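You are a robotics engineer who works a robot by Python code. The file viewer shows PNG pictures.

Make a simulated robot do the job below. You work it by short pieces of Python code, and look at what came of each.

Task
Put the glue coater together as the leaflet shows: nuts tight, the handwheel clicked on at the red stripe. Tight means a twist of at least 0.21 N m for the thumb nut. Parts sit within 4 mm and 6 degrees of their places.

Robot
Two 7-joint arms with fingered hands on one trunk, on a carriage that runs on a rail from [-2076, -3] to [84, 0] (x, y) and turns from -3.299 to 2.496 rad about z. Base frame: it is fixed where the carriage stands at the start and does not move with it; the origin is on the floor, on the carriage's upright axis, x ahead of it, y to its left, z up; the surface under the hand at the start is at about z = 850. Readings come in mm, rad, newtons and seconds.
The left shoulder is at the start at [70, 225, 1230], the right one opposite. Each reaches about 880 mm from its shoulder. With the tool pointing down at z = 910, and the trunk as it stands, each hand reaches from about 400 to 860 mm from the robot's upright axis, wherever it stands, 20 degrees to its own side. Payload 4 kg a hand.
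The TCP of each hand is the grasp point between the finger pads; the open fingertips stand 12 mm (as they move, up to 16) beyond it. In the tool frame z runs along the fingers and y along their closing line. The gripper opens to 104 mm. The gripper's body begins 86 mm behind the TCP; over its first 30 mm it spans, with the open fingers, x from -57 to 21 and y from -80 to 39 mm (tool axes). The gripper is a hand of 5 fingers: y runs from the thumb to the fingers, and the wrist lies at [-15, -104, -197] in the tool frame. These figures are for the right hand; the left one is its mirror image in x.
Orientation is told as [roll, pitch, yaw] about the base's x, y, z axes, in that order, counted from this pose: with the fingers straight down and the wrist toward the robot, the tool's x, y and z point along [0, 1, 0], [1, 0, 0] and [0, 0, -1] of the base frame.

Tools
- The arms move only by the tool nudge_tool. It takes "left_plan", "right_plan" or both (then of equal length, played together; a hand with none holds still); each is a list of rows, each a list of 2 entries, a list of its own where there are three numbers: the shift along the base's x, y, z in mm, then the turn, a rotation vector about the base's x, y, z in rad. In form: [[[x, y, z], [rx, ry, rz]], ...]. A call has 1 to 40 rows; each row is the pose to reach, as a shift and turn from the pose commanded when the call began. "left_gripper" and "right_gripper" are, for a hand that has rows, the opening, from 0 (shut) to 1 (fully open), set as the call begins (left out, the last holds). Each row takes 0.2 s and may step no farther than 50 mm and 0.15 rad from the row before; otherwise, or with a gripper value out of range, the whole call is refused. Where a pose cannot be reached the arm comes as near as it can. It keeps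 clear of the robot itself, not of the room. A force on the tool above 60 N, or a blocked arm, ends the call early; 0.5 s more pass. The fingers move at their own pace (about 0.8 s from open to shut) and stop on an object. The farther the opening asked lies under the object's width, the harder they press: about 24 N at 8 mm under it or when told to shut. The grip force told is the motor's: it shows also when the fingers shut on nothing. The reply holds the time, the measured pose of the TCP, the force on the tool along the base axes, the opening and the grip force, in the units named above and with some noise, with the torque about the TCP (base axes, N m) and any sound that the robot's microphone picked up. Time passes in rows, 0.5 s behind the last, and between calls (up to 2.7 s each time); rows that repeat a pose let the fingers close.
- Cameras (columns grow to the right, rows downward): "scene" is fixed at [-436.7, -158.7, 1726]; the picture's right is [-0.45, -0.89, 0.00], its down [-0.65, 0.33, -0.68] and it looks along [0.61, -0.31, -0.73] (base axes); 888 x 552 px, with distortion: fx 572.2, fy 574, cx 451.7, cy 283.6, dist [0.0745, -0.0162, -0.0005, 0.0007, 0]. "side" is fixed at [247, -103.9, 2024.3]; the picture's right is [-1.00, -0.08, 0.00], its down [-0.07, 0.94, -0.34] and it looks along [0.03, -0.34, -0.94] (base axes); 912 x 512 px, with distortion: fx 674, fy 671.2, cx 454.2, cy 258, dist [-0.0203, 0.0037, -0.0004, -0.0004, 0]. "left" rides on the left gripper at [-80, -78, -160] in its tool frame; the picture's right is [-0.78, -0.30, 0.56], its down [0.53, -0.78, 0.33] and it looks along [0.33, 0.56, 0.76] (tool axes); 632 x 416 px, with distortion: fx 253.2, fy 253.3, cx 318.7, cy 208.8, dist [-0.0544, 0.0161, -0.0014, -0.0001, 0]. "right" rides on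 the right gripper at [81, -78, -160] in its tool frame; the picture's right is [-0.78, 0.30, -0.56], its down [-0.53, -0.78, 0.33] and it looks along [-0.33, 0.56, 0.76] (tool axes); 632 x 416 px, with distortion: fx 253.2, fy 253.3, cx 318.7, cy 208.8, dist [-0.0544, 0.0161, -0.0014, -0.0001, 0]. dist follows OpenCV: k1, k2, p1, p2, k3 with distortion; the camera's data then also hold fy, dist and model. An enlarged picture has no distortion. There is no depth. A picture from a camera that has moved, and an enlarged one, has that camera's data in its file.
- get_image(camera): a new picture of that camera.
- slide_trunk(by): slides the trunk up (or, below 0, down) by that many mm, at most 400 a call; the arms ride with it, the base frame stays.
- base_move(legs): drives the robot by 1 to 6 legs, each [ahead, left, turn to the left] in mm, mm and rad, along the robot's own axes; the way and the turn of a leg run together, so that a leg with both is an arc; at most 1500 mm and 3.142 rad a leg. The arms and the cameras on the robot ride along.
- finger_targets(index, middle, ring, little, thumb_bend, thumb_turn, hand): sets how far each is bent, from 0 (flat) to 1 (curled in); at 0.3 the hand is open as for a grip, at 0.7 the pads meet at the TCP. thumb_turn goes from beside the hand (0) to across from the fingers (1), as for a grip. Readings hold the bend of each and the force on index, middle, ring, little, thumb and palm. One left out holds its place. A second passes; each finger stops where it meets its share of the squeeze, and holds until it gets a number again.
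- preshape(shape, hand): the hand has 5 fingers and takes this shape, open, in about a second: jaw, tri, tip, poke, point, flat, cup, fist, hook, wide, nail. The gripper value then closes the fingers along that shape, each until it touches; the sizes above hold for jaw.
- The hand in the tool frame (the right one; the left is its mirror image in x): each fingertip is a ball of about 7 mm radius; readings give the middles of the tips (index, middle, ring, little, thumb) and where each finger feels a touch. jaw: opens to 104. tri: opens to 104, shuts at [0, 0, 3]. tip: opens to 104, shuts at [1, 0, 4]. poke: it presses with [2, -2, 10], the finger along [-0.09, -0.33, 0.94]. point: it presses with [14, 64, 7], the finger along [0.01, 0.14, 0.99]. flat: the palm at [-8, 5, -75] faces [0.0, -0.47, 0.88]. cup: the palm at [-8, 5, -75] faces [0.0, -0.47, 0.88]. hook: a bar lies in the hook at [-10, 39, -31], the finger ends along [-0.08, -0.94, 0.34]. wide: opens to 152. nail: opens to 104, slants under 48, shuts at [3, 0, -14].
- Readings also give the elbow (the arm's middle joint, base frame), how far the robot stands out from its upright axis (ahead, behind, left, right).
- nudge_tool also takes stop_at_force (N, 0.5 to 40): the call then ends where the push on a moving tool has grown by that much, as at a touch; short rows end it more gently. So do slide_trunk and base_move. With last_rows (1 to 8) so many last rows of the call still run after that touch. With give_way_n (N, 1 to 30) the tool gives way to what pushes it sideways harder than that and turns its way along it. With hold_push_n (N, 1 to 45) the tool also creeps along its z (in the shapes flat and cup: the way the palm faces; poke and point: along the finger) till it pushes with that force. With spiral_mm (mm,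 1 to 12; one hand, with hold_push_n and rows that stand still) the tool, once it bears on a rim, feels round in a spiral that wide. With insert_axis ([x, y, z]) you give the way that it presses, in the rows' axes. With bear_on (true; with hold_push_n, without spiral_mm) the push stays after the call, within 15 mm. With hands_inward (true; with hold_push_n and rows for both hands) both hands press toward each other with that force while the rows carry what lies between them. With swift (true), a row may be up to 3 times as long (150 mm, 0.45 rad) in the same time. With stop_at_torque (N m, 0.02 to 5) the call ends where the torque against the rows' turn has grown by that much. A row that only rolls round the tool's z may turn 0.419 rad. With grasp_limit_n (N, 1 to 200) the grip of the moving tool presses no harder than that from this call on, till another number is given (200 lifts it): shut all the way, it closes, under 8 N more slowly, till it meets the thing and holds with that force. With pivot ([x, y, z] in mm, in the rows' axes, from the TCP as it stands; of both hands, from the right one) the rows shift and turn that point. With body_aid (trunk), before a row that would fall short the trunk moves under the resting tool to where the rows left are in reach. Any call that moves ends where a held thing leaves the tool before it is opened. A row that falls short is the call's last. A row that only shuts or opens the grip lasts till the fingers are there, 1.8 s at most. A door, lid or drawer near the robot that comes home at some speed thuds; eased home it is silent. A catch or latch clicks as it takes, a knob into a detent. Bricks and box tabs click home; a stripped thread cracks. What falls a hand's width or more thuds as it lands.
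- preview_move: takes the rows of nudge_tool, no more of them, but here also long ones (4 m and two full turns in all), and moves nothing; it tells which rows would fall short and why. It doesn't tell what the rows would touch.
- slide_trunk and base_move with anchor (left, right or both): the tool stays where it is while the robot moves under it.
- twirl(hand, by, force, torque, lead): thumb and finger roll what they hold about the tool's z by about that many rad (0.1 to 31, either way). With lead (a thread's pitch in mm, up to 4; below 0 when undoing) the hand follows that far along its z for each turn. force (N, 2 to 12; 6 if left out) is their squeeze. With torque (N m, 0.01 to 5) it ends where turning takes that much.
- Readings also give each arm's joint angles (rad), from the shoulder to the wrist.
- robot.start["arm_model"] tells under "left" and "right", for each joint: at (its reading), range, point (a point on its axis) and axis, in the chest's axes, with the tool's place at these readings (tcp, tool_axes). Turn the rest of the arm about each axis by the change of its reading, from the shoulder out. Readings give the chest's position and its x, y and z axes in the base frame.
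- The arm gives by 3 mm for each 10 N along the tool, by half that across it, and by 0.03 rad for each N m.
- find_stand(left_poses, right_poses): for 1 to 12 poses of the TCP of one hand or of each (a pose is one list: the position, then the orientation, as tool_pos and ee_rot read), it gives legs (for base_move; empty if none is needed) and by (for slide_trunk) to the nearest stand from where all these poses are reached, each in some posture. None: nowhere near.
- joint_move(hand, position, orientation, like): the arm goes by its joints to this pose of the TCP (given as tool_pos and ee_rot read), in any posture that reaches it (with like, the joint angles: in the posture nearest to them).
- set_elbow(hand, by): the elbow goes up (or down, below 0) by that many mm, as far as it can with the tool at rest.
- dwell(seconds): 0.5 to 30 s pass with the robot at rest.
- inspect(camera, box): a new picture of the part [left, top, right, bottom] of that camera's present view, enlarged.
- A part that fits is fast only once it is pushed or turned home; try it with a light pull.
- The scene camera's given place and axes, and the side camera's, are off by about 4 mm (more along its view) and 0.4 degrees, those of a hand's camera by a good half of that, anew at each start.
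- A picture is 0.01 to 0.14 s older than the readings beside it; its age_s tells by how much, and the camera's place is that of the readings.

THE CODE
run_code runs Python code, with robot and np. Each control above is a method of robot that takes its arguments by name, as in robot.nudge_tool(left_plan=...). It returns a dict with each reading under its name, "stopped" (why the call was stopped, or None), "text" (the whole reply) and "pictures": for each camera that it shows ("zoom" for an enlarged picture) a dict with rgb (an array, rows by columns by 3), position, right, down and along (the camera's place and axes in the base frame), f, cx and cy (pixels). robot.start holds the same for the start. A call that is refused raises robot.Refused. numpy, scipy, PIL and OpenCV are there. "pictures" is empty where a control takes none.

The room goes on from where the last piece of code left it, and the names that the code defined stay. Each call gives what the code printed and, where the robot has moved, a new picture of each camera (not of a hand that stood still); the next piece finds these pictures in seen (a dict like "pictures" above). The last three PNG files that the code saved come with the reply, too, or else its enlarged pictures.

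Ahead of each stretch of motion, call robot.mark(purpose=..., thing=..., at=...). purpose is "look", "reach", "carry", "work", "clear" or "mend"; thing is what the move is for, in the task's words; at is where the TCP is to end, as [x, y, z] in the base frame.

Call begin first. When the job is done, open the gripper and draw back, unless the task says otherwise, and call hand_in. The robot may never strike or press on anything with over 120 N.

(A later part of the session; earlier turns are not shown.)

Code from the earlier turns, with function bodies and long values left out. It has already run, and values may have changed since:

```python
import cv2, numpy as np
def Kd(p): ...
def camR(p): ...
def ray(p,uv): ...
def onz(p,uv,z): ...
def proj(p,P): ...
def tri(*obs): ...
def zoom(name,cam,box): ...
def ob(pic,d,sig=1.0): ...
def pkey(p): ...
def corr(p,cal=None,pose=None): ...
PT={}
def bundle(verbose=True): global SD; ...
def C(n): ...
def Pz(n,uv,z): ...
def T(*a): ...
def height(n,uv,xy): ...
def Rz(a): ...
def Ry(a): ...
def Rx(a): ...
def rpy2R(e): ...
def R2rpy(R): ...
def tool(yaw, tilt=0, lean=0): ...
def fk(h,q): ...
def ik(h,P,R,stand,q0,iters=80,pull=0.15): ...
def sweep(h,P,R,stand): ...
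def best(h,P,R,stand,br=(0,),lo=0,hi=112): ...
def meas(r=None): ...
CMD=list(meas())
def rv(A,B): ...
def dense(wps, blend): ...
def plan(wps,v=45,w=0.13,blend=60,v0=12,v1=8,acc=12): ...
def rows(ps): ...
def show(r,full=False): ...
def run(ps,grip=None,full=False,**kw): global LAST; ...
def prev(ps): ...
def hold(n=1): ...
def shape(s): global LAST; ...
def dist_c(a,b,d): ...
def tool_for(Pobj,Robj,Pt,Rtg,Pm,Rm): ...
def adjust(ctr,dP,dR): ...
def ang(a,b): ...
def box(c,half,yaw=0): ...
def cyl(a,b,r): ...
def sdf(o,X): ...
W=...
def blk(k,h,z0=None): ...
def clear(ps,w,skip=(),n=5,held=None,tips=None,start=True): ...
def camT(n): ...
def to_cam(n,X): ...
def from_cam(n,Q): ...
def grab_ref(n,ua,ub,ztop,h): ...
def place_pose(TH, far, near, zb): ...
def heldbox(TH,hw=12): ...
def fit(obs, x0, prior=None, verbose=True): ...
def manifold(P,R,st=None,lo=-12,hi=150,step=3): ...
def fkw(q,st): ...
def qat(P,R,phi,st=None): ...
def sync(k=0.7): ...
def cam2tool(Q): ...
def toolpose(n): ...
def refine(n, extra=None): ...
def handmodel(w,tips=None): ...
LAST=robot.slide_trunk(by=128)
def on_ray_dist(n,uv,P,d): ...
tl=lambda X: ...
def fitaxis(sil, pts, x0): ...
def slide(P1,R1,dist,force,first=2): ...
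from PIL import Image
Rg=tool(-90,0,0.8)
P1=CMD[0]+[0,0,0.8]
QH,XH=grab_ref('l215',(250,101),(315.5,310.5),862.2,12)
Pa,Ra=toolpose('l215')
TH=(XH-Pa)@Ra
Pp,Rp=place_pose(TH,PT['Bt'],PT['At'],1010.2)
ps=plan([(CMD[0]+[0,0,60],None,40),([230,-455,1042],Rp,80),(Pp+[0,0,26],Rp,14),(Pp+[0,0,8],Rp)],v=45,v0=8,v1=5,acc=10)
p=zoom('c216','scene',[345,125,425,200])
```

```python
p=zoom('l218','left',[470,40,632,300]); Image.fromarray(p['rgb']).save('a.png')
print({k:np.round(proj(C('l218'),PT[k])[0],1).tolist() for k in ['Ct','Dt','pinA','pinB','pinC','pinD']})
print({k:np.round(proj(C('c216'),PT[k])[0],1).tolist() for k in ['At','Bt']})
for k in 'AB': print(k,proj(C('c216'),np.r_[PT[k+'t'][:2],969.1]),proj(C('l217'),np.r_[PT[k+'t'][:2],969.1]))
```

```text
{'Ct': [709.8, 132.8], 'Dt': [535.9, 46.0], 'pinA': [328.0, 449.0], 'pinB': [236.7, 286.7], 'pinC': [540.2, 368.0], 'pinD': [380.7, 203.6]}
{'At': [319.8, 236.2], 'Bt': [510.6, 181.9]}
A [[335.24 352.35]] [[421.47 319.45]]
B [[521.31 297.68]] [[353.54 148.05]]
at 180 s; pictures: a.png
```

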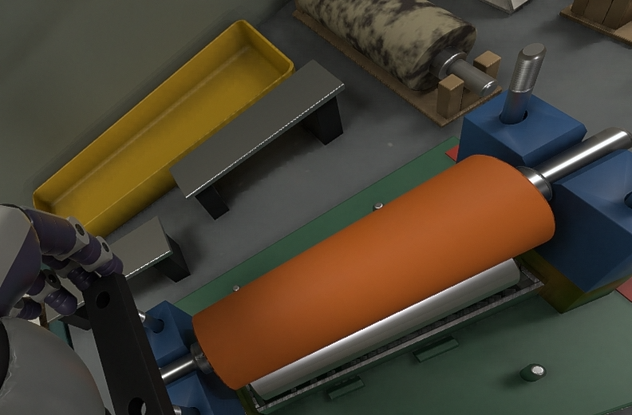

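```python
PT['A969']=np.r_[PT['At'][:2],969.1]; PT['B969']=np.r_[PT['Bt'][:2],969.1]
ob('l216',{'pinA':(513,343.5),'pinB':(398.5,140.5),'pinD':(577,37)},1.0); ob('l217',{'pinB':(504,78.5)},1.5); ob('l218',{'Dt':(532.5,49.5),'pinC':(537.5,370),'pinD':(378.3,206.3)},1.3)
refine('l216')
Xn=from_cam('l217',QH); print(Xn); print('far',Xn[2]-PT['Bt'],'near',Xn[3]-PT['At'])
print('scene',T(('c216',(501,124)),('l217',(250,101))),T(('c216',(307.5,177.5)),('l217',(315.5,310))))
print(proj(C('c216'),Xn[:2]))
for k in 'AB': print(k,proj(C('l217'),PT[k+'969']))
```

```text
pose corr [ 0.53 -0.86 -0.44  1.05  0.92 -0.29] res [0.5 0.5 1.2 0.2 0.2 0.2 0.9]
[[ 573.16 -513.53 1029.95]
 [ 573.07 -453.17 1029.83]
 [ 573.16 -513.56 1017.95]
 [ 573.06 -453.19 1017.83]]
far [-1.16  0.77  7.8 ] near [-0.87  1.14  7.69]
scene (array([ 572.11, -512.23, 1031.87]), [0.0, 0.0]) (array([ 571.81, -452.49, 1032.05]), [0.1, 0.1])
[[504.27 126.74]
 [309.44 181.09]]
A [[418.71 322.65]]
B [[351.2  151.16]]
at 180 s; pictures: none, as the robot has not moved
```

```python
P1=CMD[0]+[1.2,-1.1,0]
ps=slide(P1,CMD[1],49.5,7)
r=run(ps,full=True,stop_at_force=7)
p=zoom('c219','scene',[345,125,425,200]); Image.fromarray(p['rgb']).save('c.png')
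p=zoom('l219','left',[270,195,390,335]); Image.fromarray(p['rgb']).save('b.png')
```

```text
13 rows: every row is in reach
t 183.4 stop: None | P [ 570.8 -485.7  977.9] dP [-0.41 -0.38 -0.6 ] dR(mrad) [-5.83  0.86 -4.79] | F [0.4, 0.2, 2.7] T [-0.03, -0.04, 0.03] | w 82.3 gf 23.5 [13.2, 9.0, 0.0, 0.1, 22.6, 0.0]
   > left joints allow a turn about the tool's z of: [0.349, -1.222]
   tips [[-5.2, 48.6, 4.0], [11.0, 49.3, 3.2], [28.0, 43.1, -0.1], [42.3, 44.3, -12.3], [0.2, -48.1, 3.1]] bend [0.38, 0.38, 0.43, 0.44, 0.4, 0.99] 
   q [-0.923, 1.763, -0.047, 1.407, 0.459, 0.113, 1.391] elbow [531.9, -186.0, 1424.8] chest [-14.1, 0.1, 1401.4]
at 183 s; pictures: scene, left, side, c.png, b.png
```

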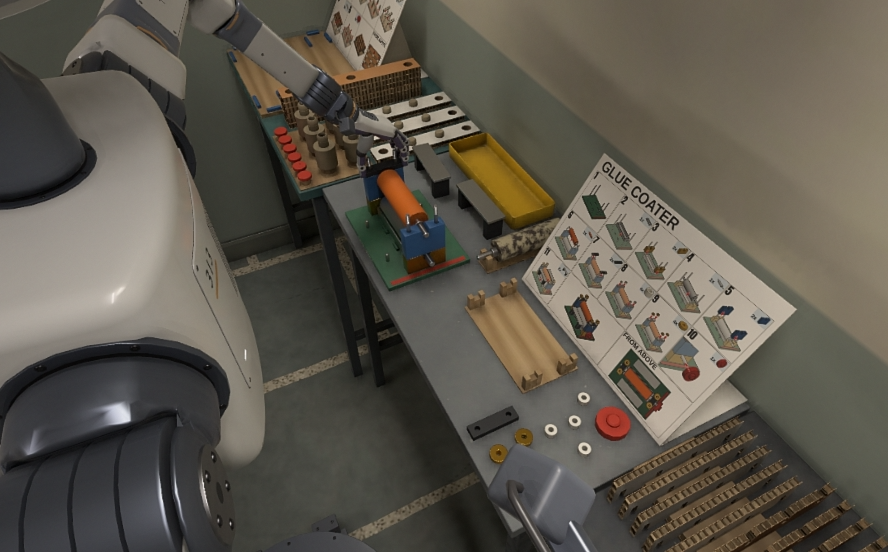

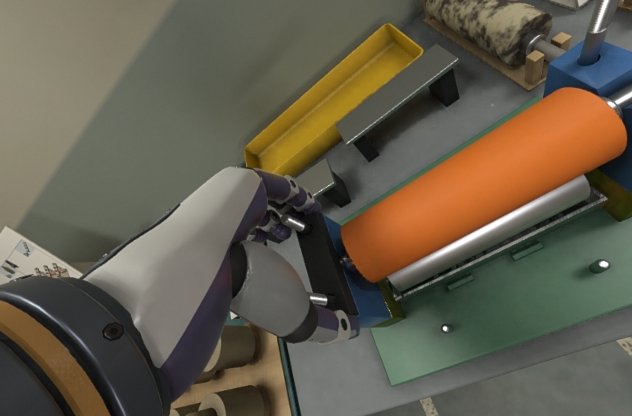

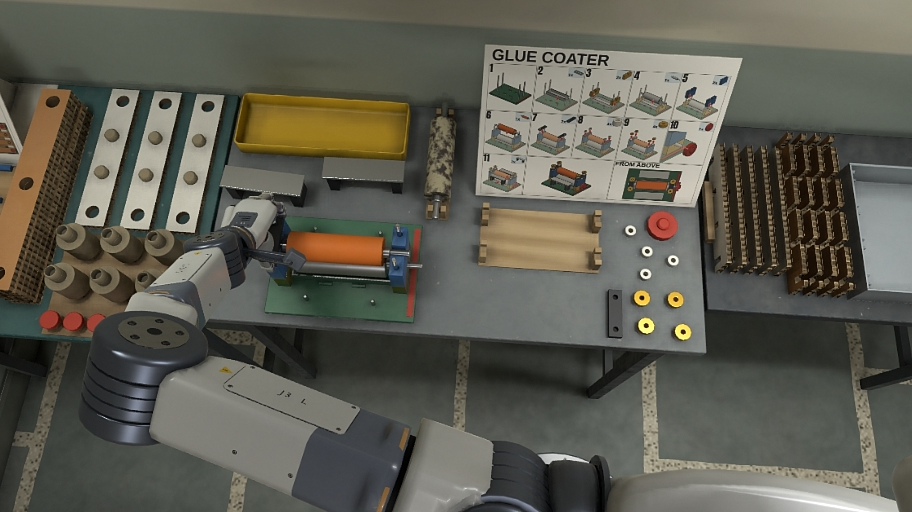

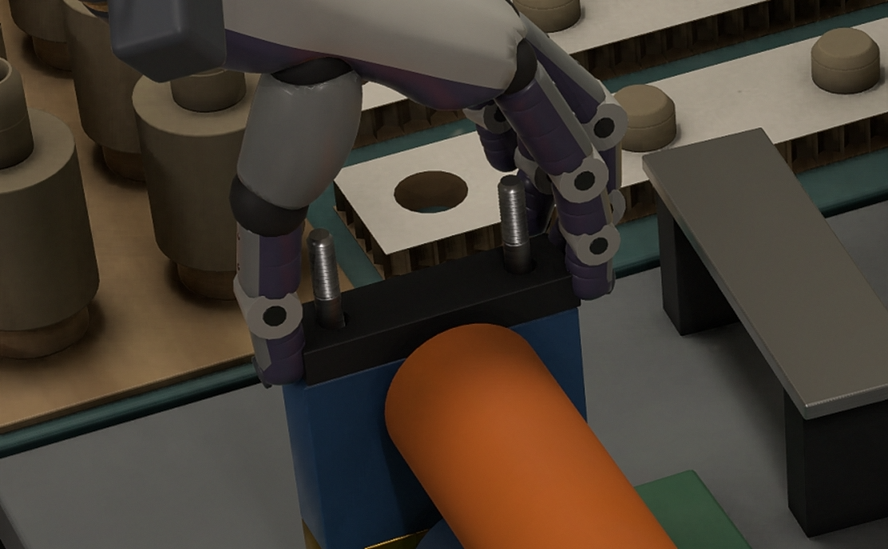

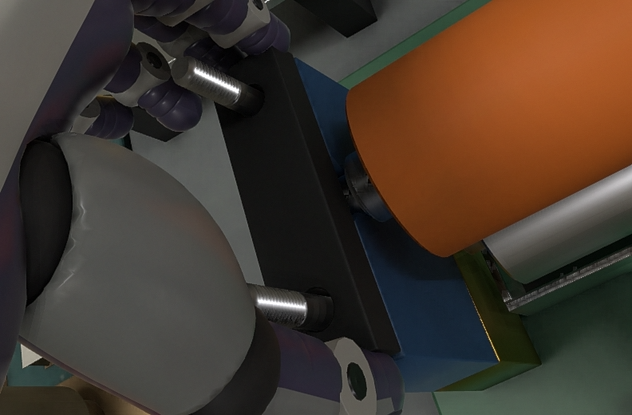

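```python
W['p1']=box([574.1,-484.3,975.1],[44,11,6],90)
c2=(PT['p2a']+PT['p2b'])/2
Pg=np.array([c2[0]-3.3,c2[1]+0.3,862.5])
ps1=hold(1)+plan([(CMD[0]+[0,0,62],None,25),([290,-465,1042],None,80),(Pg+[0,0,105],Rg,70),(Pg+[0,0,22],Rg)],v=45,v0=10,v1=8)
prev(ps1); clear(ps1,102,n=6,start=False); clear([(Pg+[0,0,35],Rg),(Pg,Rg)],104,start=False)
robot.mark(purpose='reach',thing='black plate',at=[float(v) for v in Pg])
r=run(ps1,grip=1.0,full=True)
p=zoom('l220','left',[220,150,480,340]); Image.fromarray(p['rgb']).save('a.png')
p=zoom('c220','scene',[345,125,425,200]); Image.fromarray(p['rgb']).save('c.png')
print({k:np.round(proj(C('l220'),PT[k])[0],1).tolist() for k in ['p2a','p2b','n1','n3','sp3']})
```

```text
20 rows: every row is in reach
clearance: p1 4.6 index2 r1 | b1 7.6 thumb3 r1 | studB 8.8 index0 r1 | studA 9.4 thumb2 r1 | post12-531 14.0 ring2 r19 | p2 15.8 middle2 r19
clearance: bench 0.9 thumb3 r1 | p2 5.0 index2 r1 | board 8.0 ring2 r1 | post12-531 13.0 ring1 r1 | n1 21.9 index2 r1
t 192.9 stop: None | P [ -28.7 -433.3  884.8] dP [-0.27 -0.61  0.3 ] dR(mrad) [-2.04  0.01 -6.2 ] | F [-0.4, -0.2, 0.2] T [-0.01, 0.02, 0.02] | w 99.1 gf 0.1 [0.0, 0.0, 0.0, 0.0, 0.0, 0.0]
   > left joints allow a turn about the tool's z of: [4.363, -0.873]
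   tips [[-5.6, 59.2, 3.2], [11.0, 58.8, 4.7], [27.8, 60.7, 1.1], [42.6, 57.1, -18.8], [-1.4, -58.2, 2.1]] bend [0.3, 0.3, 0.3, 0.3, 0.33, 0.97] 
   q [0.201, 0.264, -0.993, 1.742, -0.284, -1.332, 1.145] elbow [267.9, -174.4, 1078.7] chest [-13.8, 0.2, 1403.4]
{'p2a': [304.8, 325.9], 'p2b': [254.2, 185.8], 'n1': [345.4, 119.4], 'n3': [423.6, 226.8], 'sp3': [320.8, 29.4]}
at 193 s; pictures: scene, left, side, a.png, c.png
```

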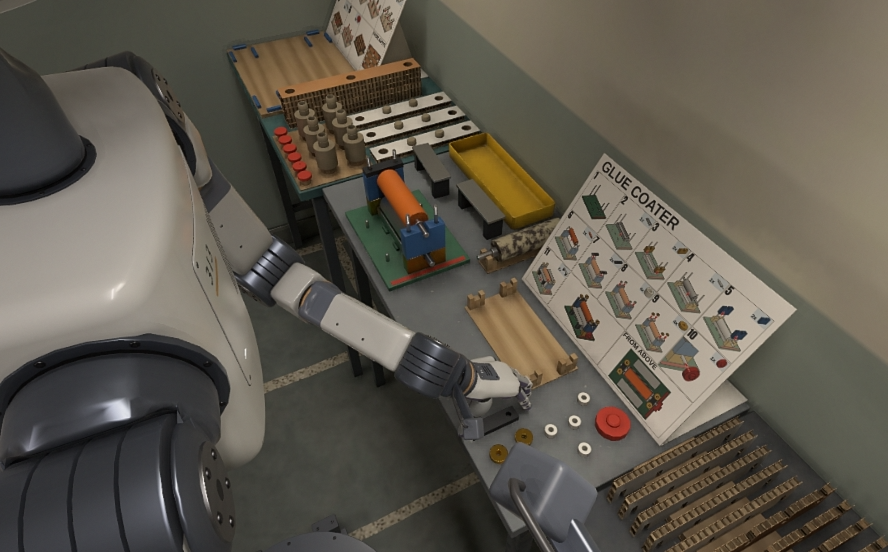

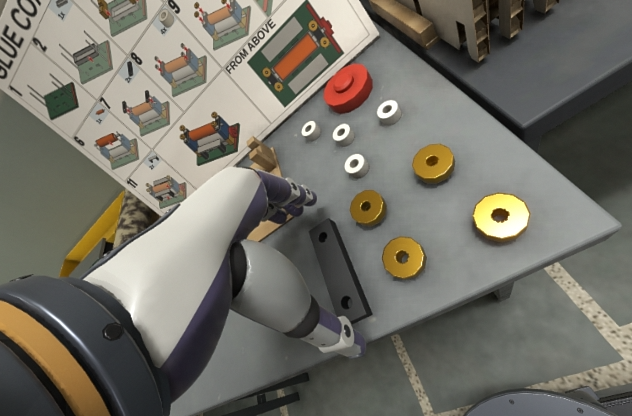

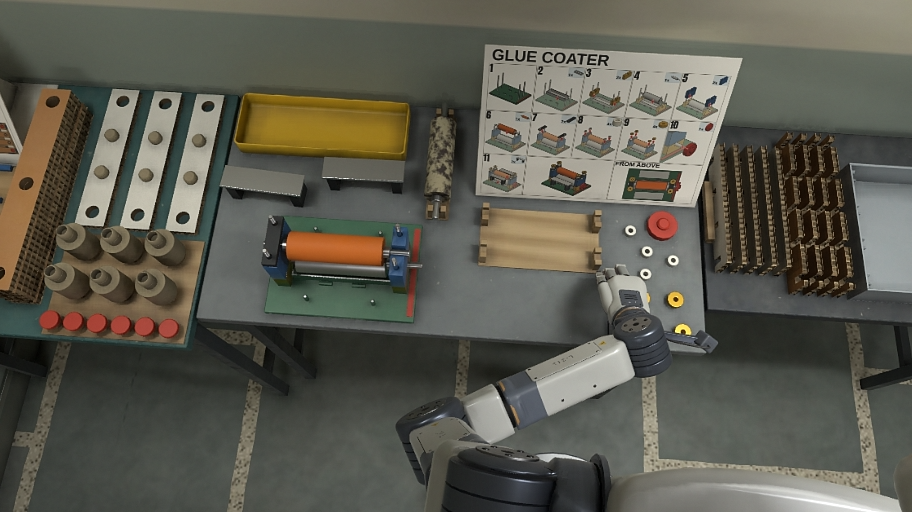

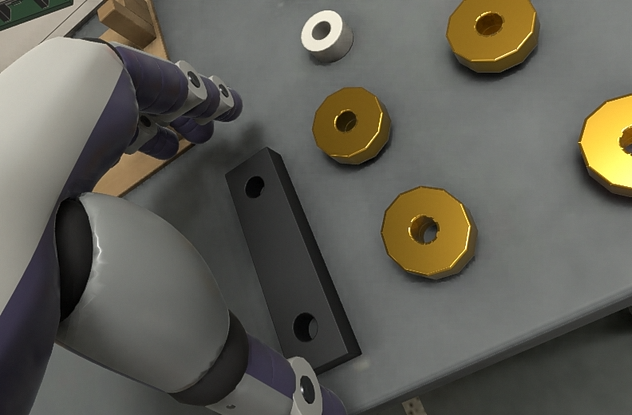

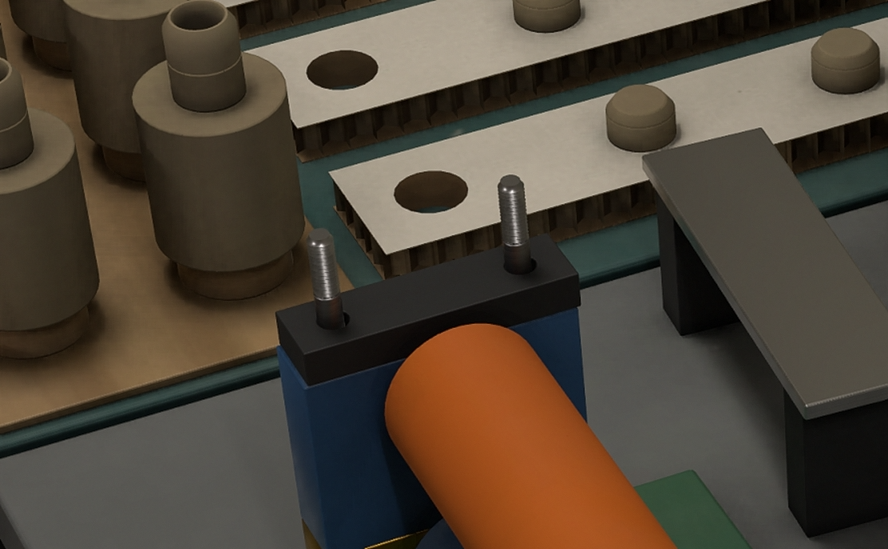

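```python
Pg2=Pg+[0.3,0.3,0]
ps=[(np.r_[Pg2[:2],z],Rg) for z in (880,875,870.5,867,864.5,863,861.7)]
r=run(ps,stop_at_force=2.5)
r=run(hold(4),grip=0.70,full=True)
p=zoom('l221','left',[220,150,480,360]); Image.fromarray(p['rgb']).save('a.png')
p=zoom('l222','left',[270,195,390,335]); Image.fromarray(p['rgb']).save('b.png')
```

```text
t 194.6 stop: None | P [ -27.4 -434.   860.7] dP [ 0.73 -1.61 -1.  ] dR(mrad) [-2.04  0.01 -6.2 ] | F [0.3, 0.5, 0.0] T [0.02, 0.02, 0.01] | w 99.1 gf 0.0 [0.1, 0.1, 0.0, 0.0, 0.1, 0.0]
   > left joints allow a turn about the tool's z of: [4.363, -0.873]
t 196.2 stop: None | P [ -28.6 -431.4  861.4] dP [-0.47  0.99 -0.3 ] dR(mrad) [-0.04 -2.   -5.18] | F [0.3, 1.4, 2.8] T [0.14, 0.01, 0.01] | w 81.7 gf 23.6 [13.8, 6.7, 0.1, 0.0, 23.5, 0.1]
   > left_mean force: [0.08, 0.58, 1.27]
   > right_mean force: [-0.08, 0.04, 0.16]
   > left joints allow a turn about the tool's z of: [4.363, -0.873]
   tips [[-6.2, 50.3, 4.2], [10.0, 51.5, 3.8], [27.7, 43.2, 1.3], [43.4, 45.8, -13.8], [1.3, -46.0, 3.2]] bend [0.37, 0.36, 0.42, 0.43, 0.42, 0.99] 
   q [0.188, 0.257, -0.995, 1.676, -0.3, -1.271, 1.168] elbow [266.2, -168.9, 1076.6] chest [-14.2, 0.6, 1404.0]
at 196 s; pictures: scene, left, side, a.png, b.png
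```

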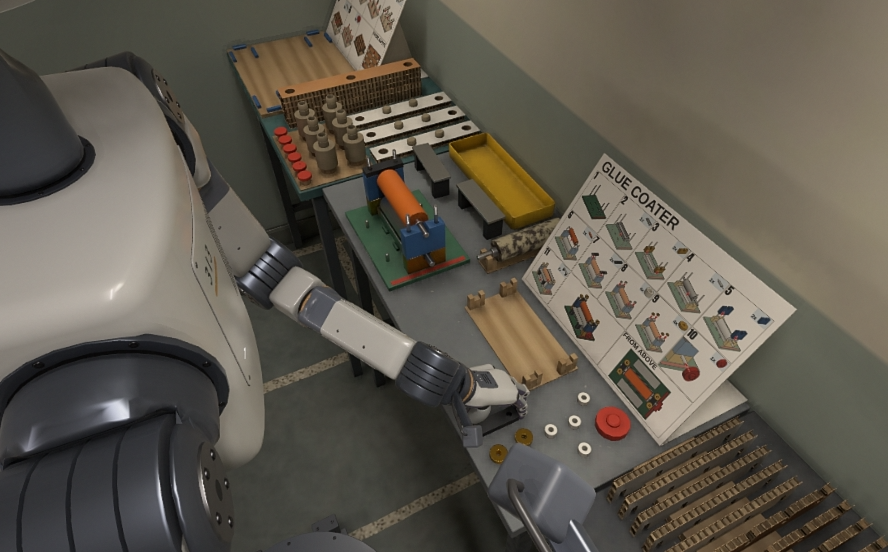

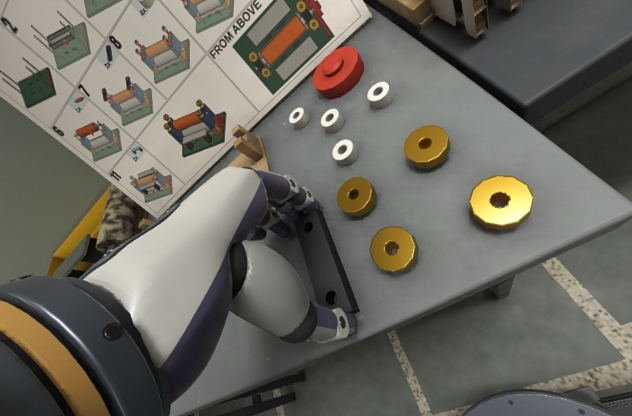

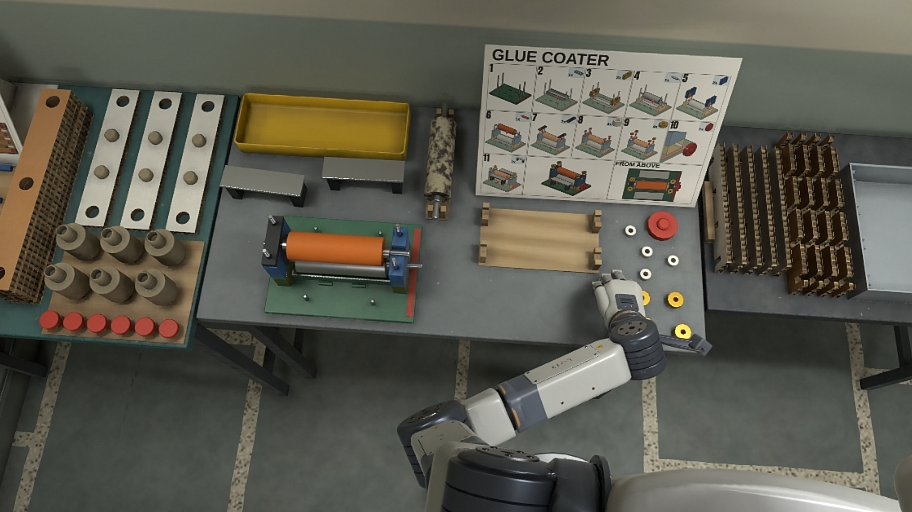

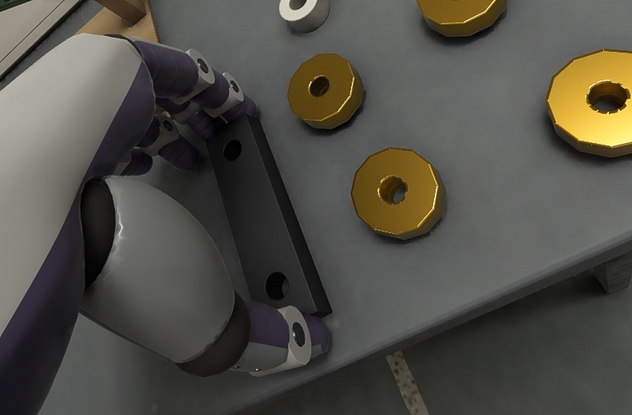

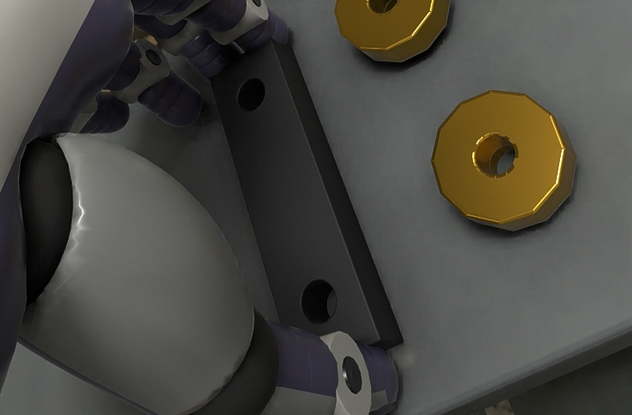

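```python
ob('l221',{'n1':(318.5,86),'n3':(392.5,190.5),'n4':(607,97.5)},1.3); ob('l222',{'n3':(495,155.5)},1.5)
refine('l221')
QH,XH=grab_ref('l222',(251,94.5),(319,301.5),862.2,12)
Pa,Ra=toolpose('l222'); TH=(XH-Pa)@Ra; print(TH,Pa-CMD[0])
Pp,Rp=place_pose(TH,PT['Dt'],PT['Ct'],1010.2); print(Pp,R2rpy(Rp))
W.pop('p2',None)
ps=plan([(CMD[0]+[0,0,60],None,40),([200,-465,1042],Rp,80),(Pp+[0,0,26],Rp,14),(Pp+[0,0,8],Rp)],v=45,v0=8,v1=5,acc=10)
prev(ps+[(Pp+[0,0,-20],Rp),(Pp+[0,0,-42],Rp)]); clear(ps,82,held=heldbox(TH),n=6,skip=('bench',))
clear([(Pp,Rp),(Pp+[0,0,-41],Rp)],82,start=False,tips=np.array(LAST['left_fingertips'])); clear([(Pp,Rp),(Pp+[0,0,-41],Rp)],104,start=False)
```

```text
pose corr [-0.03  0.46  0.01 -0.32  0.03  0.08] res [0.9 0.3 0.2 0.3]
holes [ -25.73 -464.31  862.2 ] [ -25.6 -403.9  862.2] spacing 60.40884353897235
[[  2.87  31.87   0.04]
 [  2.65 -28.53  -0.64]
 [  2.85  31.74  12.04]
 [  2.62 -28.67  11.36]] [-0.29 -0.03  0.18]
[ 361.56 -482.95 1021.88] [ 0.   -0.01 -1.57]
17 rows: every row is in reach
clearance: studC 7.8 HELD r15 | studD 7.9 HELD r15 | board 17.2 ring2 r1 | n1 18.3 index2 r1 | post12-531 20.3 ring1 r2 | n3 26.3 HELD r1
clearance: b2 1.3 thumb3 r1 | studD 5.0 index1 r1 | studC 6.1 thumb3 r1 | orange 13.7 ring2 r1 | orangeS 32.7 ring2 r1
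clearance: studD 7.6 index1 r1 | b2 8.4 middle2 r1 | studC 13.0 thumb2 r1 | orange 29.8 ring2 r1 | orangeS 46.2 index2 r1
at 196 s; pictures: scene, side
```

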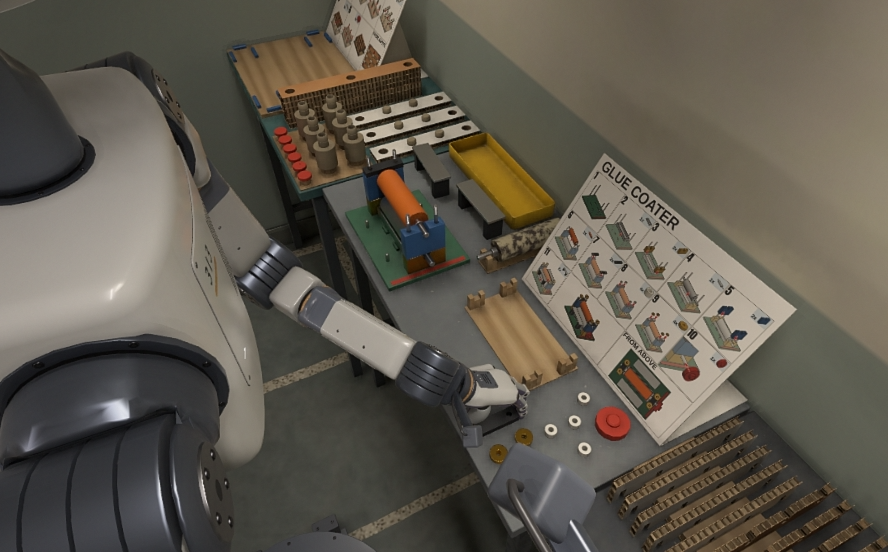

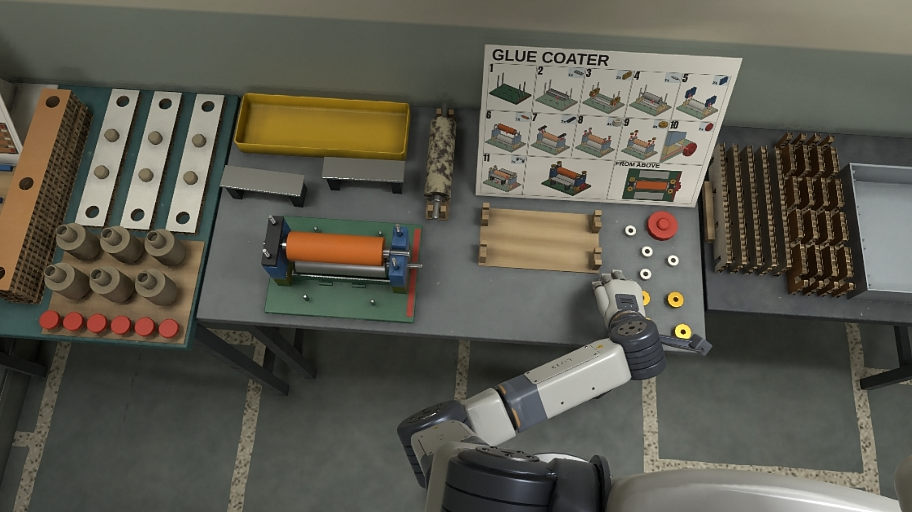

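```python
robot.mark(purpose='carry',thing='black plate',at=[361.5,-483,981])
r=run(ps,full=True)
p=zoom('l223','left',[220,150,480,360]); Image.fromarray(p['rgb']).save('a.png')
p=zoom('l224','left',[270,195,390,335]); Image.fromarray(p['rgb']).save('b.png')
p=zoom('c223','scene',[385,175,465,250]); Image.fromarray(p['rgb']).save('c.png')
PT['C969']=np.r_[PT['Ct'][:2],969.1]; PT['D969']=np.r_[PT['Dt'][:2],969.1]
for n in ['l223','l224','c223']: print({k:np.round(proj(C(n),PT[k])[0],1).tolist() for k in ['Ct','Dt','C969','D969','pinC','pinD','pinA','cC','cD']})
```

```text
t 199.6 stop: None | P [ 361.  -482.2 1027.9] dP [-0.56  0.75 -1.98] dR(mrad) [-5.75  2.14 -4.5 ] | F [-0.5, 0.0, -0.1] T [-0.02, -0.01, 0.03] | w 81.7 gf 23.9 [14.2, 7.4, 0.0, 0.0, 21.7, 0.0]
   > left joints allow a turn about the tool's z of: [0.349, -1.396]
   tips [[-6.2, 50.3, 4.2], [10.0, 51.5, 3.8], [27.7, 43.2, 1.3], [43.4, 45.8, -13.8], [-0.6, -45.5, 2.5]] bend [0.37, 0.37, 0.42, 0.43, 0.42, 0.99] 
   q [-0.257, 1.429, -0.244, 2.044, 0.62, -0.726, 0.977] elbow [536.8, -124.8, 1346.6] chest [-14.1, 0.2, 1403.9]
{'Ct': [302.9, 290.5], 'Dt': [257.3, 163.9], 'C969': [346.9, 297.2], 'D969': [300.7, 185.1], 'pinC': [369.5, 400.4], 'pinD': [292.8, 202.3], 'pinA': [214.1, 462.8], 'cC': [527.4, 406.9], 'cD': [372.9, 128.0]}
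{'Ct': [358.5, 308.2], 'Dt': [288.9, 115.5], 'C969': [425.4, 318.5], 'D969': [355.1, 147.7], 'pinC': [459.8, 475.6], 'pinD': [343.0, 173.9], 'pinA': [223.1, 570.6], 'cC': [700.3, 485.5], 'cD': [465.0, 60.8]}
{'Ct': [313.8, 289.3], 'Dt': [521.1, 223.1], 'C969': [323.3, 407.2], 'D969': [525.0, 340.6], 'pinC': [164.3, 578.0], 'pinD': [575.4, 439.5], 'pinA': [17.0, 333.0], 'cC': [177.4, 826.8], 'cD': [772.5, 613.9]}
at 200 s; pictures: scene, left, side, a.png, b.png, c.png
```

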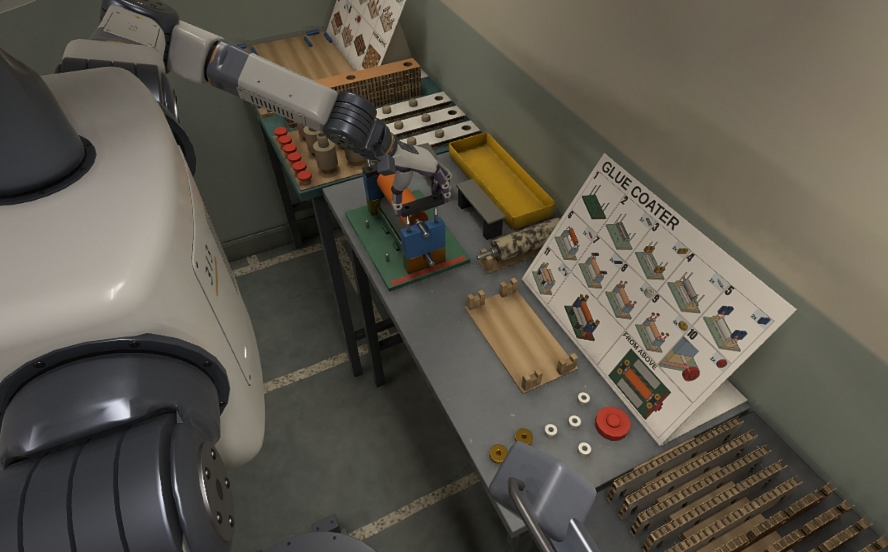

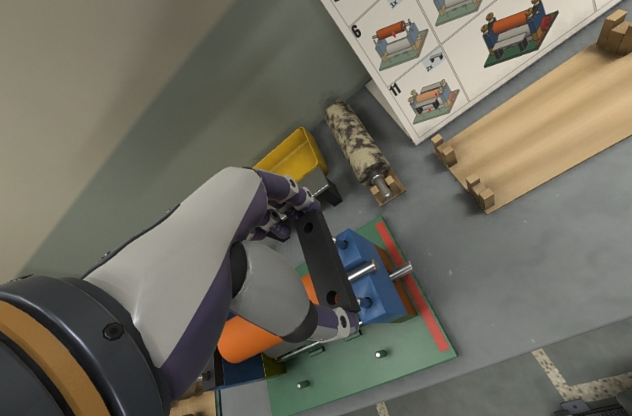

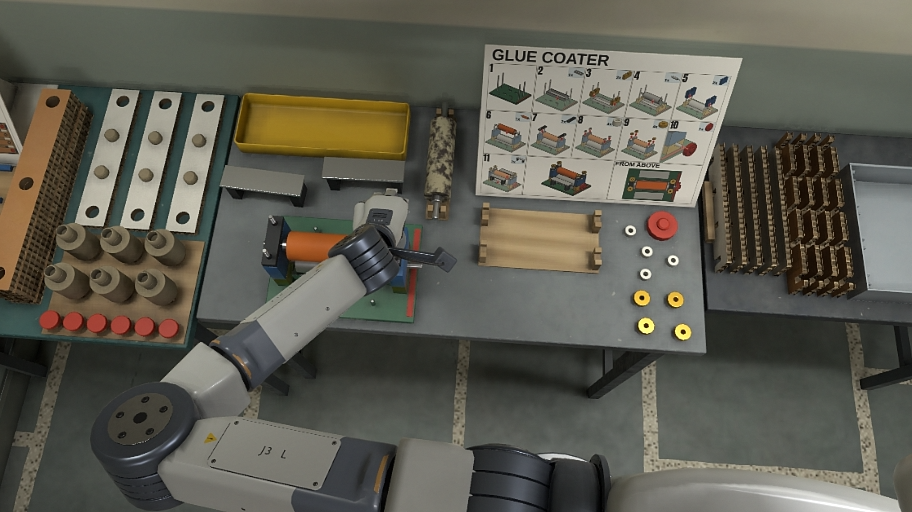

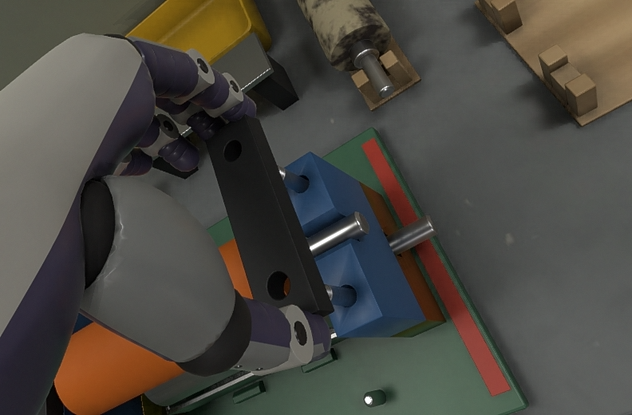

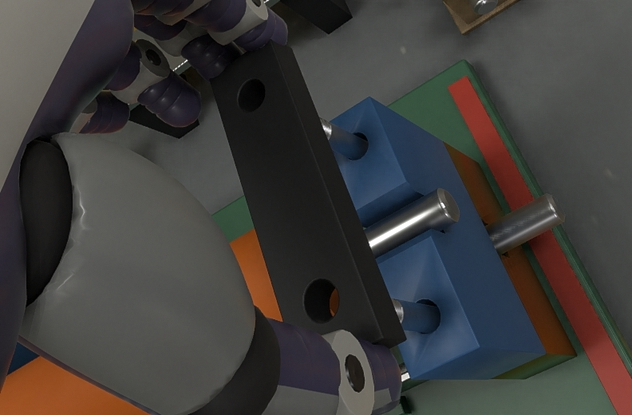

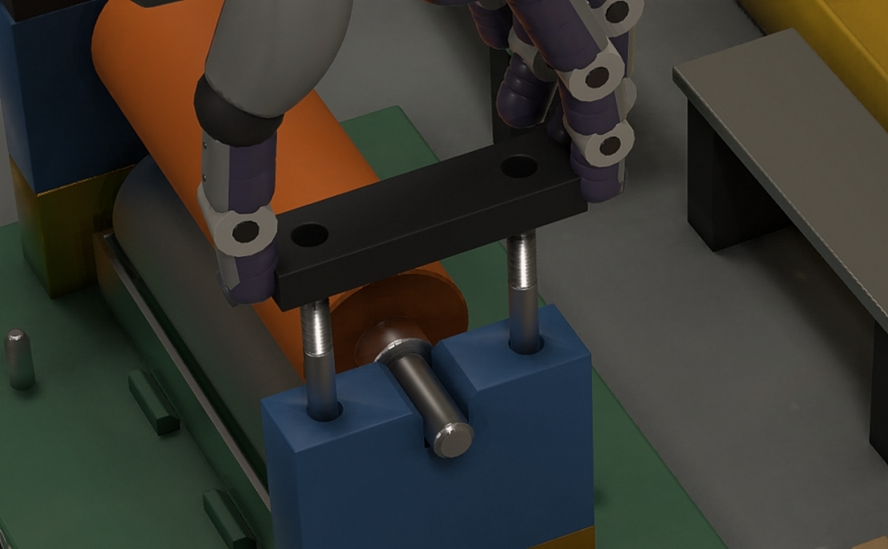

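```python
print(PT['cC'],PT['cD'])
ob('l223',{'pinC':(368.5,400.5),'cC':(526,407),'cD':(373,128.5)},1.3); ob('l224',{'cD':(465,60.5)},2)
refine('l223')
Xn=from_cam('l224',QH); print('far',Xn[2]-PT['Dt'],'near',Xn[3]-PT['Ct'])
print('z-plane',Pz('l224',(251.3,95.5),Xn[0,2])-PT['Dt'],Pz('l224',(321.3,301.5),Xn[1,2])-PT['Ct'])
print('scene',T(('c223',(519,166)),('l224',(251.3,95.5)))[0]-PT['Dt'],T(('c223',(310,234.5)),('l224',(321.3,301.5)))[0]-PT['Ct'])
print(proj(C('c223'),Xn[:2]))
```

```text
[ 335.16 -390.78  862.14] [ 335.41 -577.67  862.15]
pose corr [ 0.2  -0.08 -0.12 -0.03  0.14 -0.32] res [0.3 0.5 0.5 0.4]
far [-0.58 -0.65  7.38] near [-0.23 -0.2   7.  ]
z-plane [-0.55 -0.25 19.38] [-0.79  0.12 19.  ]
scene [-1.05  0.46 20.2 ] [-0.83  0.15 19.07]
[[522.14 165.91]
 [310.11 232.99]]
at 200 s; pictures: none, as the robot has not moved
```

```python
P1=CMD[0]+[0.7,0,0]
ps=slide(P1,CMD[1],49,7)
r=run(ps,full=True,stop_at_force=7)
p=zoom('c225','scene',[385,175,465,250]); Image.fromarray(p['rgb']).save('c.png')
```

```text
13 rows: every row is in reach
t 202.6 stop: None | P [ 362.2 -484.1  979.5] dP [-0.06 -1.15  0.62] dR(mrad) [-5.75  0.14 -4.47] | F [1.4, 0.4, 4.1] T [0.08, -0.03, -0.03] | w 80.8 gf 23.5 [13.9, 6.8, 0.0, 0.0, 21.5, 0.1]
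   > left joints allow a turn about the tool's z of: [0.349, -1.571]
   tips [[-6.2, 50.3, 4.2], [11.8, 49.8, 4.9], [27.7, 43.2, 1.3], [43.4, 45.8, -13.8], [-0.6, -45.5, 2.5]] bend [0.37, 0.37, 0.42, 0.43, 0.42, 0.99] 
   q [-0.199, 1.265, -0.323, 1.943, 0.538, -0.712, 0.887] elbow [524.0, -118.3, 1294.0] chest [-14.6, 0.7, 1404.0]
at 203 s; pictures: scene, left, side, c.png
```

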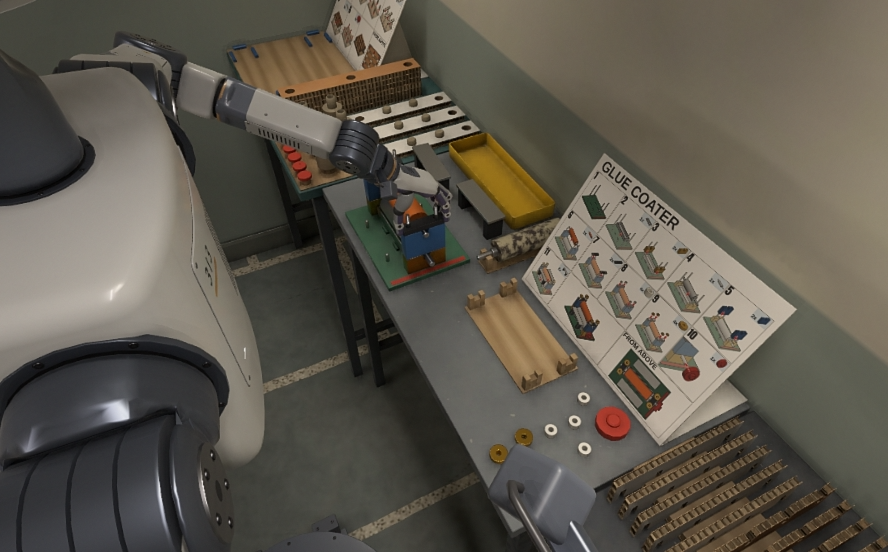

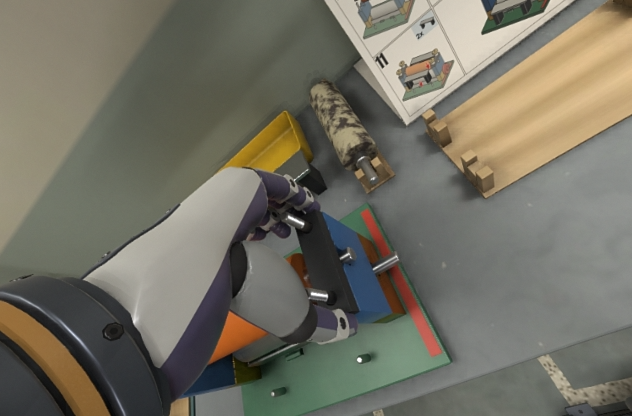

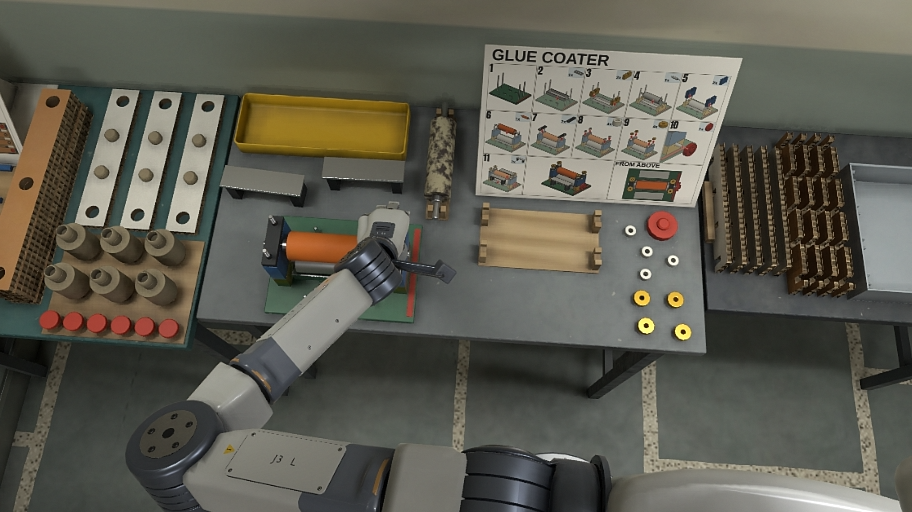

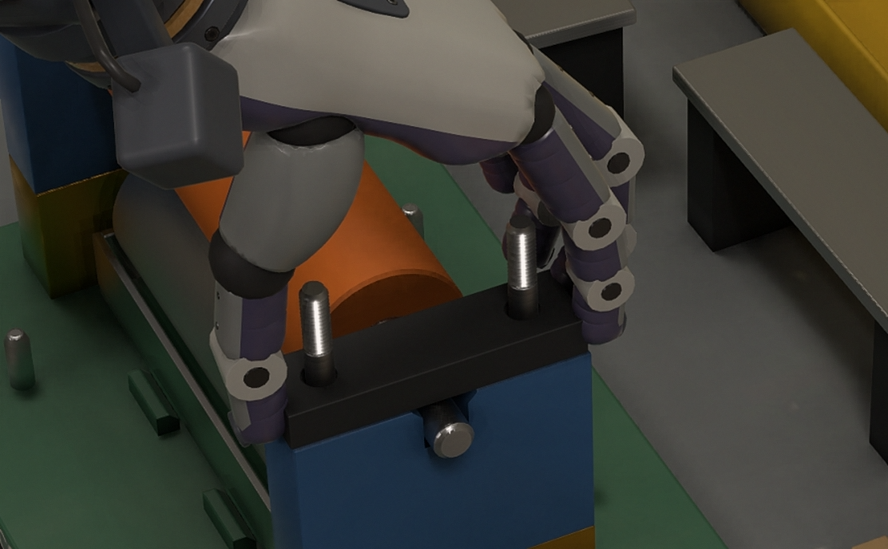

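```python
W['p2']=box([364.3,-484.6,975.1],[44,11,6],90)
for k in ['sp1','sp2','sp3','sp4','n1','n2','n3','n4','hw']: print(k,PT[k],W[k])
print(W['leaf'])
def mincl(P,R,w,skip=(),drop=('ring','little')):
    S,N=handmodel(w); m=np.array([not n.startswith(drop) for n in N]); S=S[m]; N=[n for n,a in zip(N,m) if a]
    X=S[:,:3]@R.T+P; best_=(1e9,)
    for k,o in W.items():
        if k in skip: continue
        d=sdf(o,X)-S[:,3]; j=d.argmin()
        if d[j]<best_[0]: best_=(round(float(d[j]),1),k,N[j])
    return best_
gone=[]
for k in ['sp1','sp2','sp3','sp4']:
    print(k,[(y,)+mincl(np.r_[PT[k][:2],862.3]-tool(y)@[2.5,0,0],tool(y),36,skip=['bench',k]+gone) for y in range(-150,-30,15)]); gone.append(k)
for k in 'ABCD':
    print(k,[(y,)+mincl(np.r_[PT[k+'t'][:2],993.5]-tool(y)@[2.5,0,0],tool(y),36,skip=['stud'+k,'p1','p2']) for y in range(-105,-10,15)])
```

```text
sp1 [ -54.77 -595.92  862.06] ('c', array([ -54.39, -595.7 ,  850.5 ]), array([ -54.39, -595.7 ,  860.54]), 11)
sp2 [ -84.85 -555.97  862.05] ('c', array([ -84.47, -555.73,  850.5 ]), array([ -84.47, -555.73,  860.53]), 11)
sp3 [ -80.94 -511.37  862.06] ('c', array([ -80.63, -511.03,  850.5 ]), array([ -80.63, -511.03,  860.56]), 11)
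sp4 [-132.5  -541.7   862.06] ('c', array([-132.14, -541.51,  850.5 ]), array([-132.14, -541.51,  860.55]), 11)
n1 [ -72.76 -464.24  864.76] ('c', array([ -72.44, -463.93,  850.5 ]), array([ -72.44, -463.93,  863.63]), 15.3)
n2 [-133.7  -465.72  864.75] ('c', array([-133.43, -465.35,  850.5 ]), array([-133.43, -465.35,  863.64]), 15.3)
n3 [ -79.29 -413.04  864.76] ('c', array([ -79.04, -412.74,  850.5 ]), array([ -79.04, -412.74,  863.66]), 15.3)
n4 [-144.37 -406.05  864.76] ('c', array([-144.05, -405.67,  850.5 ]), array([-144.05, -405.67,  863.64]), 15.3)
hw [-114.78 -611.02  870.62] ('c', array([-114.67, -610.26,  850.5 ]), array([-114.67, -610.26,  865.5 ]), 28)
('b', array([  33., -735.,  982.]), array([212.,   2., 150.]), array([[ 1.  ,  0.  ,  0.  ],
       [ 0.  ,  0.87, -0.49],
       [ 0.  ,  0.49,  0.87]]))
sp1 [(-150, -5.3, 'hw', 'index2'), (-135, -3.2, 'hw', 'index2'), (-120, 1.9, 'hw', 'index2'), (-105, 9.5, 'hw', 'index2'), (-90, 11.5, 'sp2', 'thumb3'), (-75, 6.4, 'sp2', 'thumb3'), (-60, 4.2, 'sp2', 'thumb3'), (-45, 5.8, 'sp2', 'thumb3')]
sp2 [(-150, -4.1, 'hw', 'middle2'), (-135, -6.6, 'hw', 'middle2'), (-120, -5.1, 'hw', 'middle2'), (-105, -4.9, 'hw', 'index2'), (-90, -3.6, 'hw', 'index2'), (-75, 1.0, 'hw', 'index2'), (-60, 8.4, 'hw', 'index2'), (-45, 7.9, 'sp4', 'thumb3')]
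sp3 [(-150, 9.1, 'sp4', 'middle2'), (-135, 4.6, 'n1', 'thumb3'), (-120, -0.5, 'n1', 'thumb3'), (-105, -2.5, 'n1', 'thumb3'), (-90, -0.3, 'n1', 'thumb3'), (-75, 4.9, 'n1', 'thumb3'), (-60, 11.7, 'n1', 'thumb3'), (-45, 17.7, 'n2', 'thumb3')]
sp4 [(-150, 24.8, 'hw', 'middle2'), (-135, 17.1, 'hw', 'middle2'), (-120, 8.8, 'hw', 'middle2'), (-105, 2.5, 'hw', 'middle2'), (-90, -0.0, 'hw', 'middle2'), (-75, 1.5, 'hw', 'middle2'), (-60, 2.1, 'hw', 'index1'), (-45, 4.0, 'hw', 'index1')]
A [(-105, 4.2, 'orange', 'index2'), (-90, 5.8, 'studB', 'middle1'), (-75, 9.2, 'studB', 'index1'), (-60, 12.7, 'studB', 'index1'), (-45, 13.1, 'b1', 'index2'), (-30, 13.8, 'b1', 'index2'), (-15, 12.9, 'orange', 'thumb3')]
B [(-105, 14.1, 'b1', 'thumb3'), (-90, 14.1, 'studA', 'thumb2'), (-75, 9.8, 'orange', 'thumb3'), (-60, 4.5, 'orange', 'thumb3'), (-45, 1.9, 'orange', 'thumb3'), (-30, 3.0, 'orange', 'thumb3'), (-15, 6.8, 'orange', 'thumb3')]
C [(-105, 4.5, 'studD', 'middle1'), (-90, 5.9, 'studD', 'middle1'), (-75, 3.4, 'orange', 'middle2'), (-60, 0.1, 'orange', 'middle2'), (-45, 1.2, 'orange', 'middle2'), (-30, 1.4, 'orange', 'index2'), (-15, 0.3, 'orange', 'index2')]
D [(-105, 13.1, 'orange', 'thumb3'), (-90, 14.0, 'studC', 'thumb2'), (-75, 14.1, 'b2', 'thumb3'), (-60, 14.3, 'b2', 'thumb3'), (-45, 15.3, 'b2', 'index2'), (-30, 13.0, 'orange', 'middle2'), (-15, 7.8, 'orange', 'middle2')]
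at 203 s; pictures: none, as the robot has not moved
```

```python
for k in ['sp1','sp2','sp3','sp4']: W[k]=cyl(np.r_[PT[k][:2],850.3],PT[k],11)
for k in ['n1','n2','n3','n4']: W[k]=cyl(np.r_[PT[k][:2],850.3],PT[k],15.3)
W['hw']=cyl(np.r_[PT['hw'][:2],850.3],np.r_[PT['hw'][:2],865.5],28)
lf=W['leaf']; W['leaf']=(lf[0],lf[1]+[0,5,0],lf[2],lf[3])
Rg=tool(-90,0,0.8); Pg=np.r_[PT['sp1'][:2],862.3]-Rg@[1,0,0]
ps1=hold(1)+plan([(CMD[0]+[0,0,58],None,25),([230,-510,1035],None,80),(Pg+[0,5,110],Rg,60),(Pg+[0,0,45],Rg)],v=45,v0=10,v1=8)
prev(ps1); clear(ps1,102,n=8,start=False)
robot.mark(purpose='reach',thing='white spacer',at=[float(v) for v in Pg])
r=run(ps1,grip=1.0,full=True)
shape('tri')
p=zoom('l226','left',[220,130,480,340]); Image.fromarray(p['rgb']).save('a.png')
p=zoom('c226','scene',[355,135,465,255]); Image.fromarray(p['rgb']).save('c.png')
print({k:np.round(proj(C('l226'),PT[k])[0],1).tolist() for k in ['sp1','sp2','sp3','sp4','hw','n1']})
```

```text
16 rows: every row is in reach
clearance: p2 2.3 index2 r1 | b2 6.5 middle2 r1 | studD 6.7 index0 r1 | studC 11.7 thumb2 r1 | leaf 18.5 middle2 r15 | orange 28.2 ring2 r1 | sp2 40.4 thumb3 r15 | sp3 41.0 thumb3 r15
t 207.9 stop: None | P [ -54.8 -596.4  906.6] dP [ 0.97 -0.48 -0.7 ] dR(mrad) [-3.04 -1.99 -5.17] | F [-0.5, -0.2, 0.1] T [0.01, 0.01, -0.01] | w 101.8 gf 0.2 [0.1, 0.0, 0.0, 0.1, 0.0, 0.0]
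   > left joints allow a turn about the tool's z of: [1.92, -0.698]
   tips [[-6.3, 59.1, 3.0], [11.3, 59.4, 4.2], [28.0, 59.6, 0.8], [43.4, 55.7, -17.7], [0.1, -60.2, 1.9]] bend [0.31, 0.3, 0.3, 0.32, 0.3, 0.97] 
   q [0.555, 0.096, -0.899, 1.265, -0.063, -1.171, 0.997] elbow [205.9, -282.0, 1121.7] chest [-14.3, 0.1, 1404.0]
t 208.8 stop: None | P [ -54.4 -596.3  906.4] dP [ 1.37 -0.38 -0.9 ] dR(mrad) [-3.04 -1.99 -5.17] | F [-0.3, 1.1, 0.2] T [0.02, 0.02, 0.0] | w 101.8 gf 0.1 [0.0, 0.0, 0.0, 0.0, 0.0, 0.1]
   tips [[-8.9, 59.1, 3.0], [8.8, 59.7, 3.5], [25.1, -7.0, -52.8], [35.5, -8.6, -56.3], [0.1, -60.2, 1.9]] bend [0.31, 0.3, 0.93, 0.93, 0.3, 0.97] 
   q [0.553, 0.096, -0.899, 1.267, -0.063, -1.169, 0.998] elbow [204.2, -280.5, 1122.0] chest [-14.2, 0.2, 1404.0]
{'sp1': [313.2, 272.6], 'sp2': [412.3, 329.8], 'sp3': [464.2, 461.3], 'sp4': [554.6, 312.2], 'hw': [406.4, 172.2], 'n1': [523.8, 656.1]}
at 209 s; pictures: scene, left, side, a.png, c.png
```

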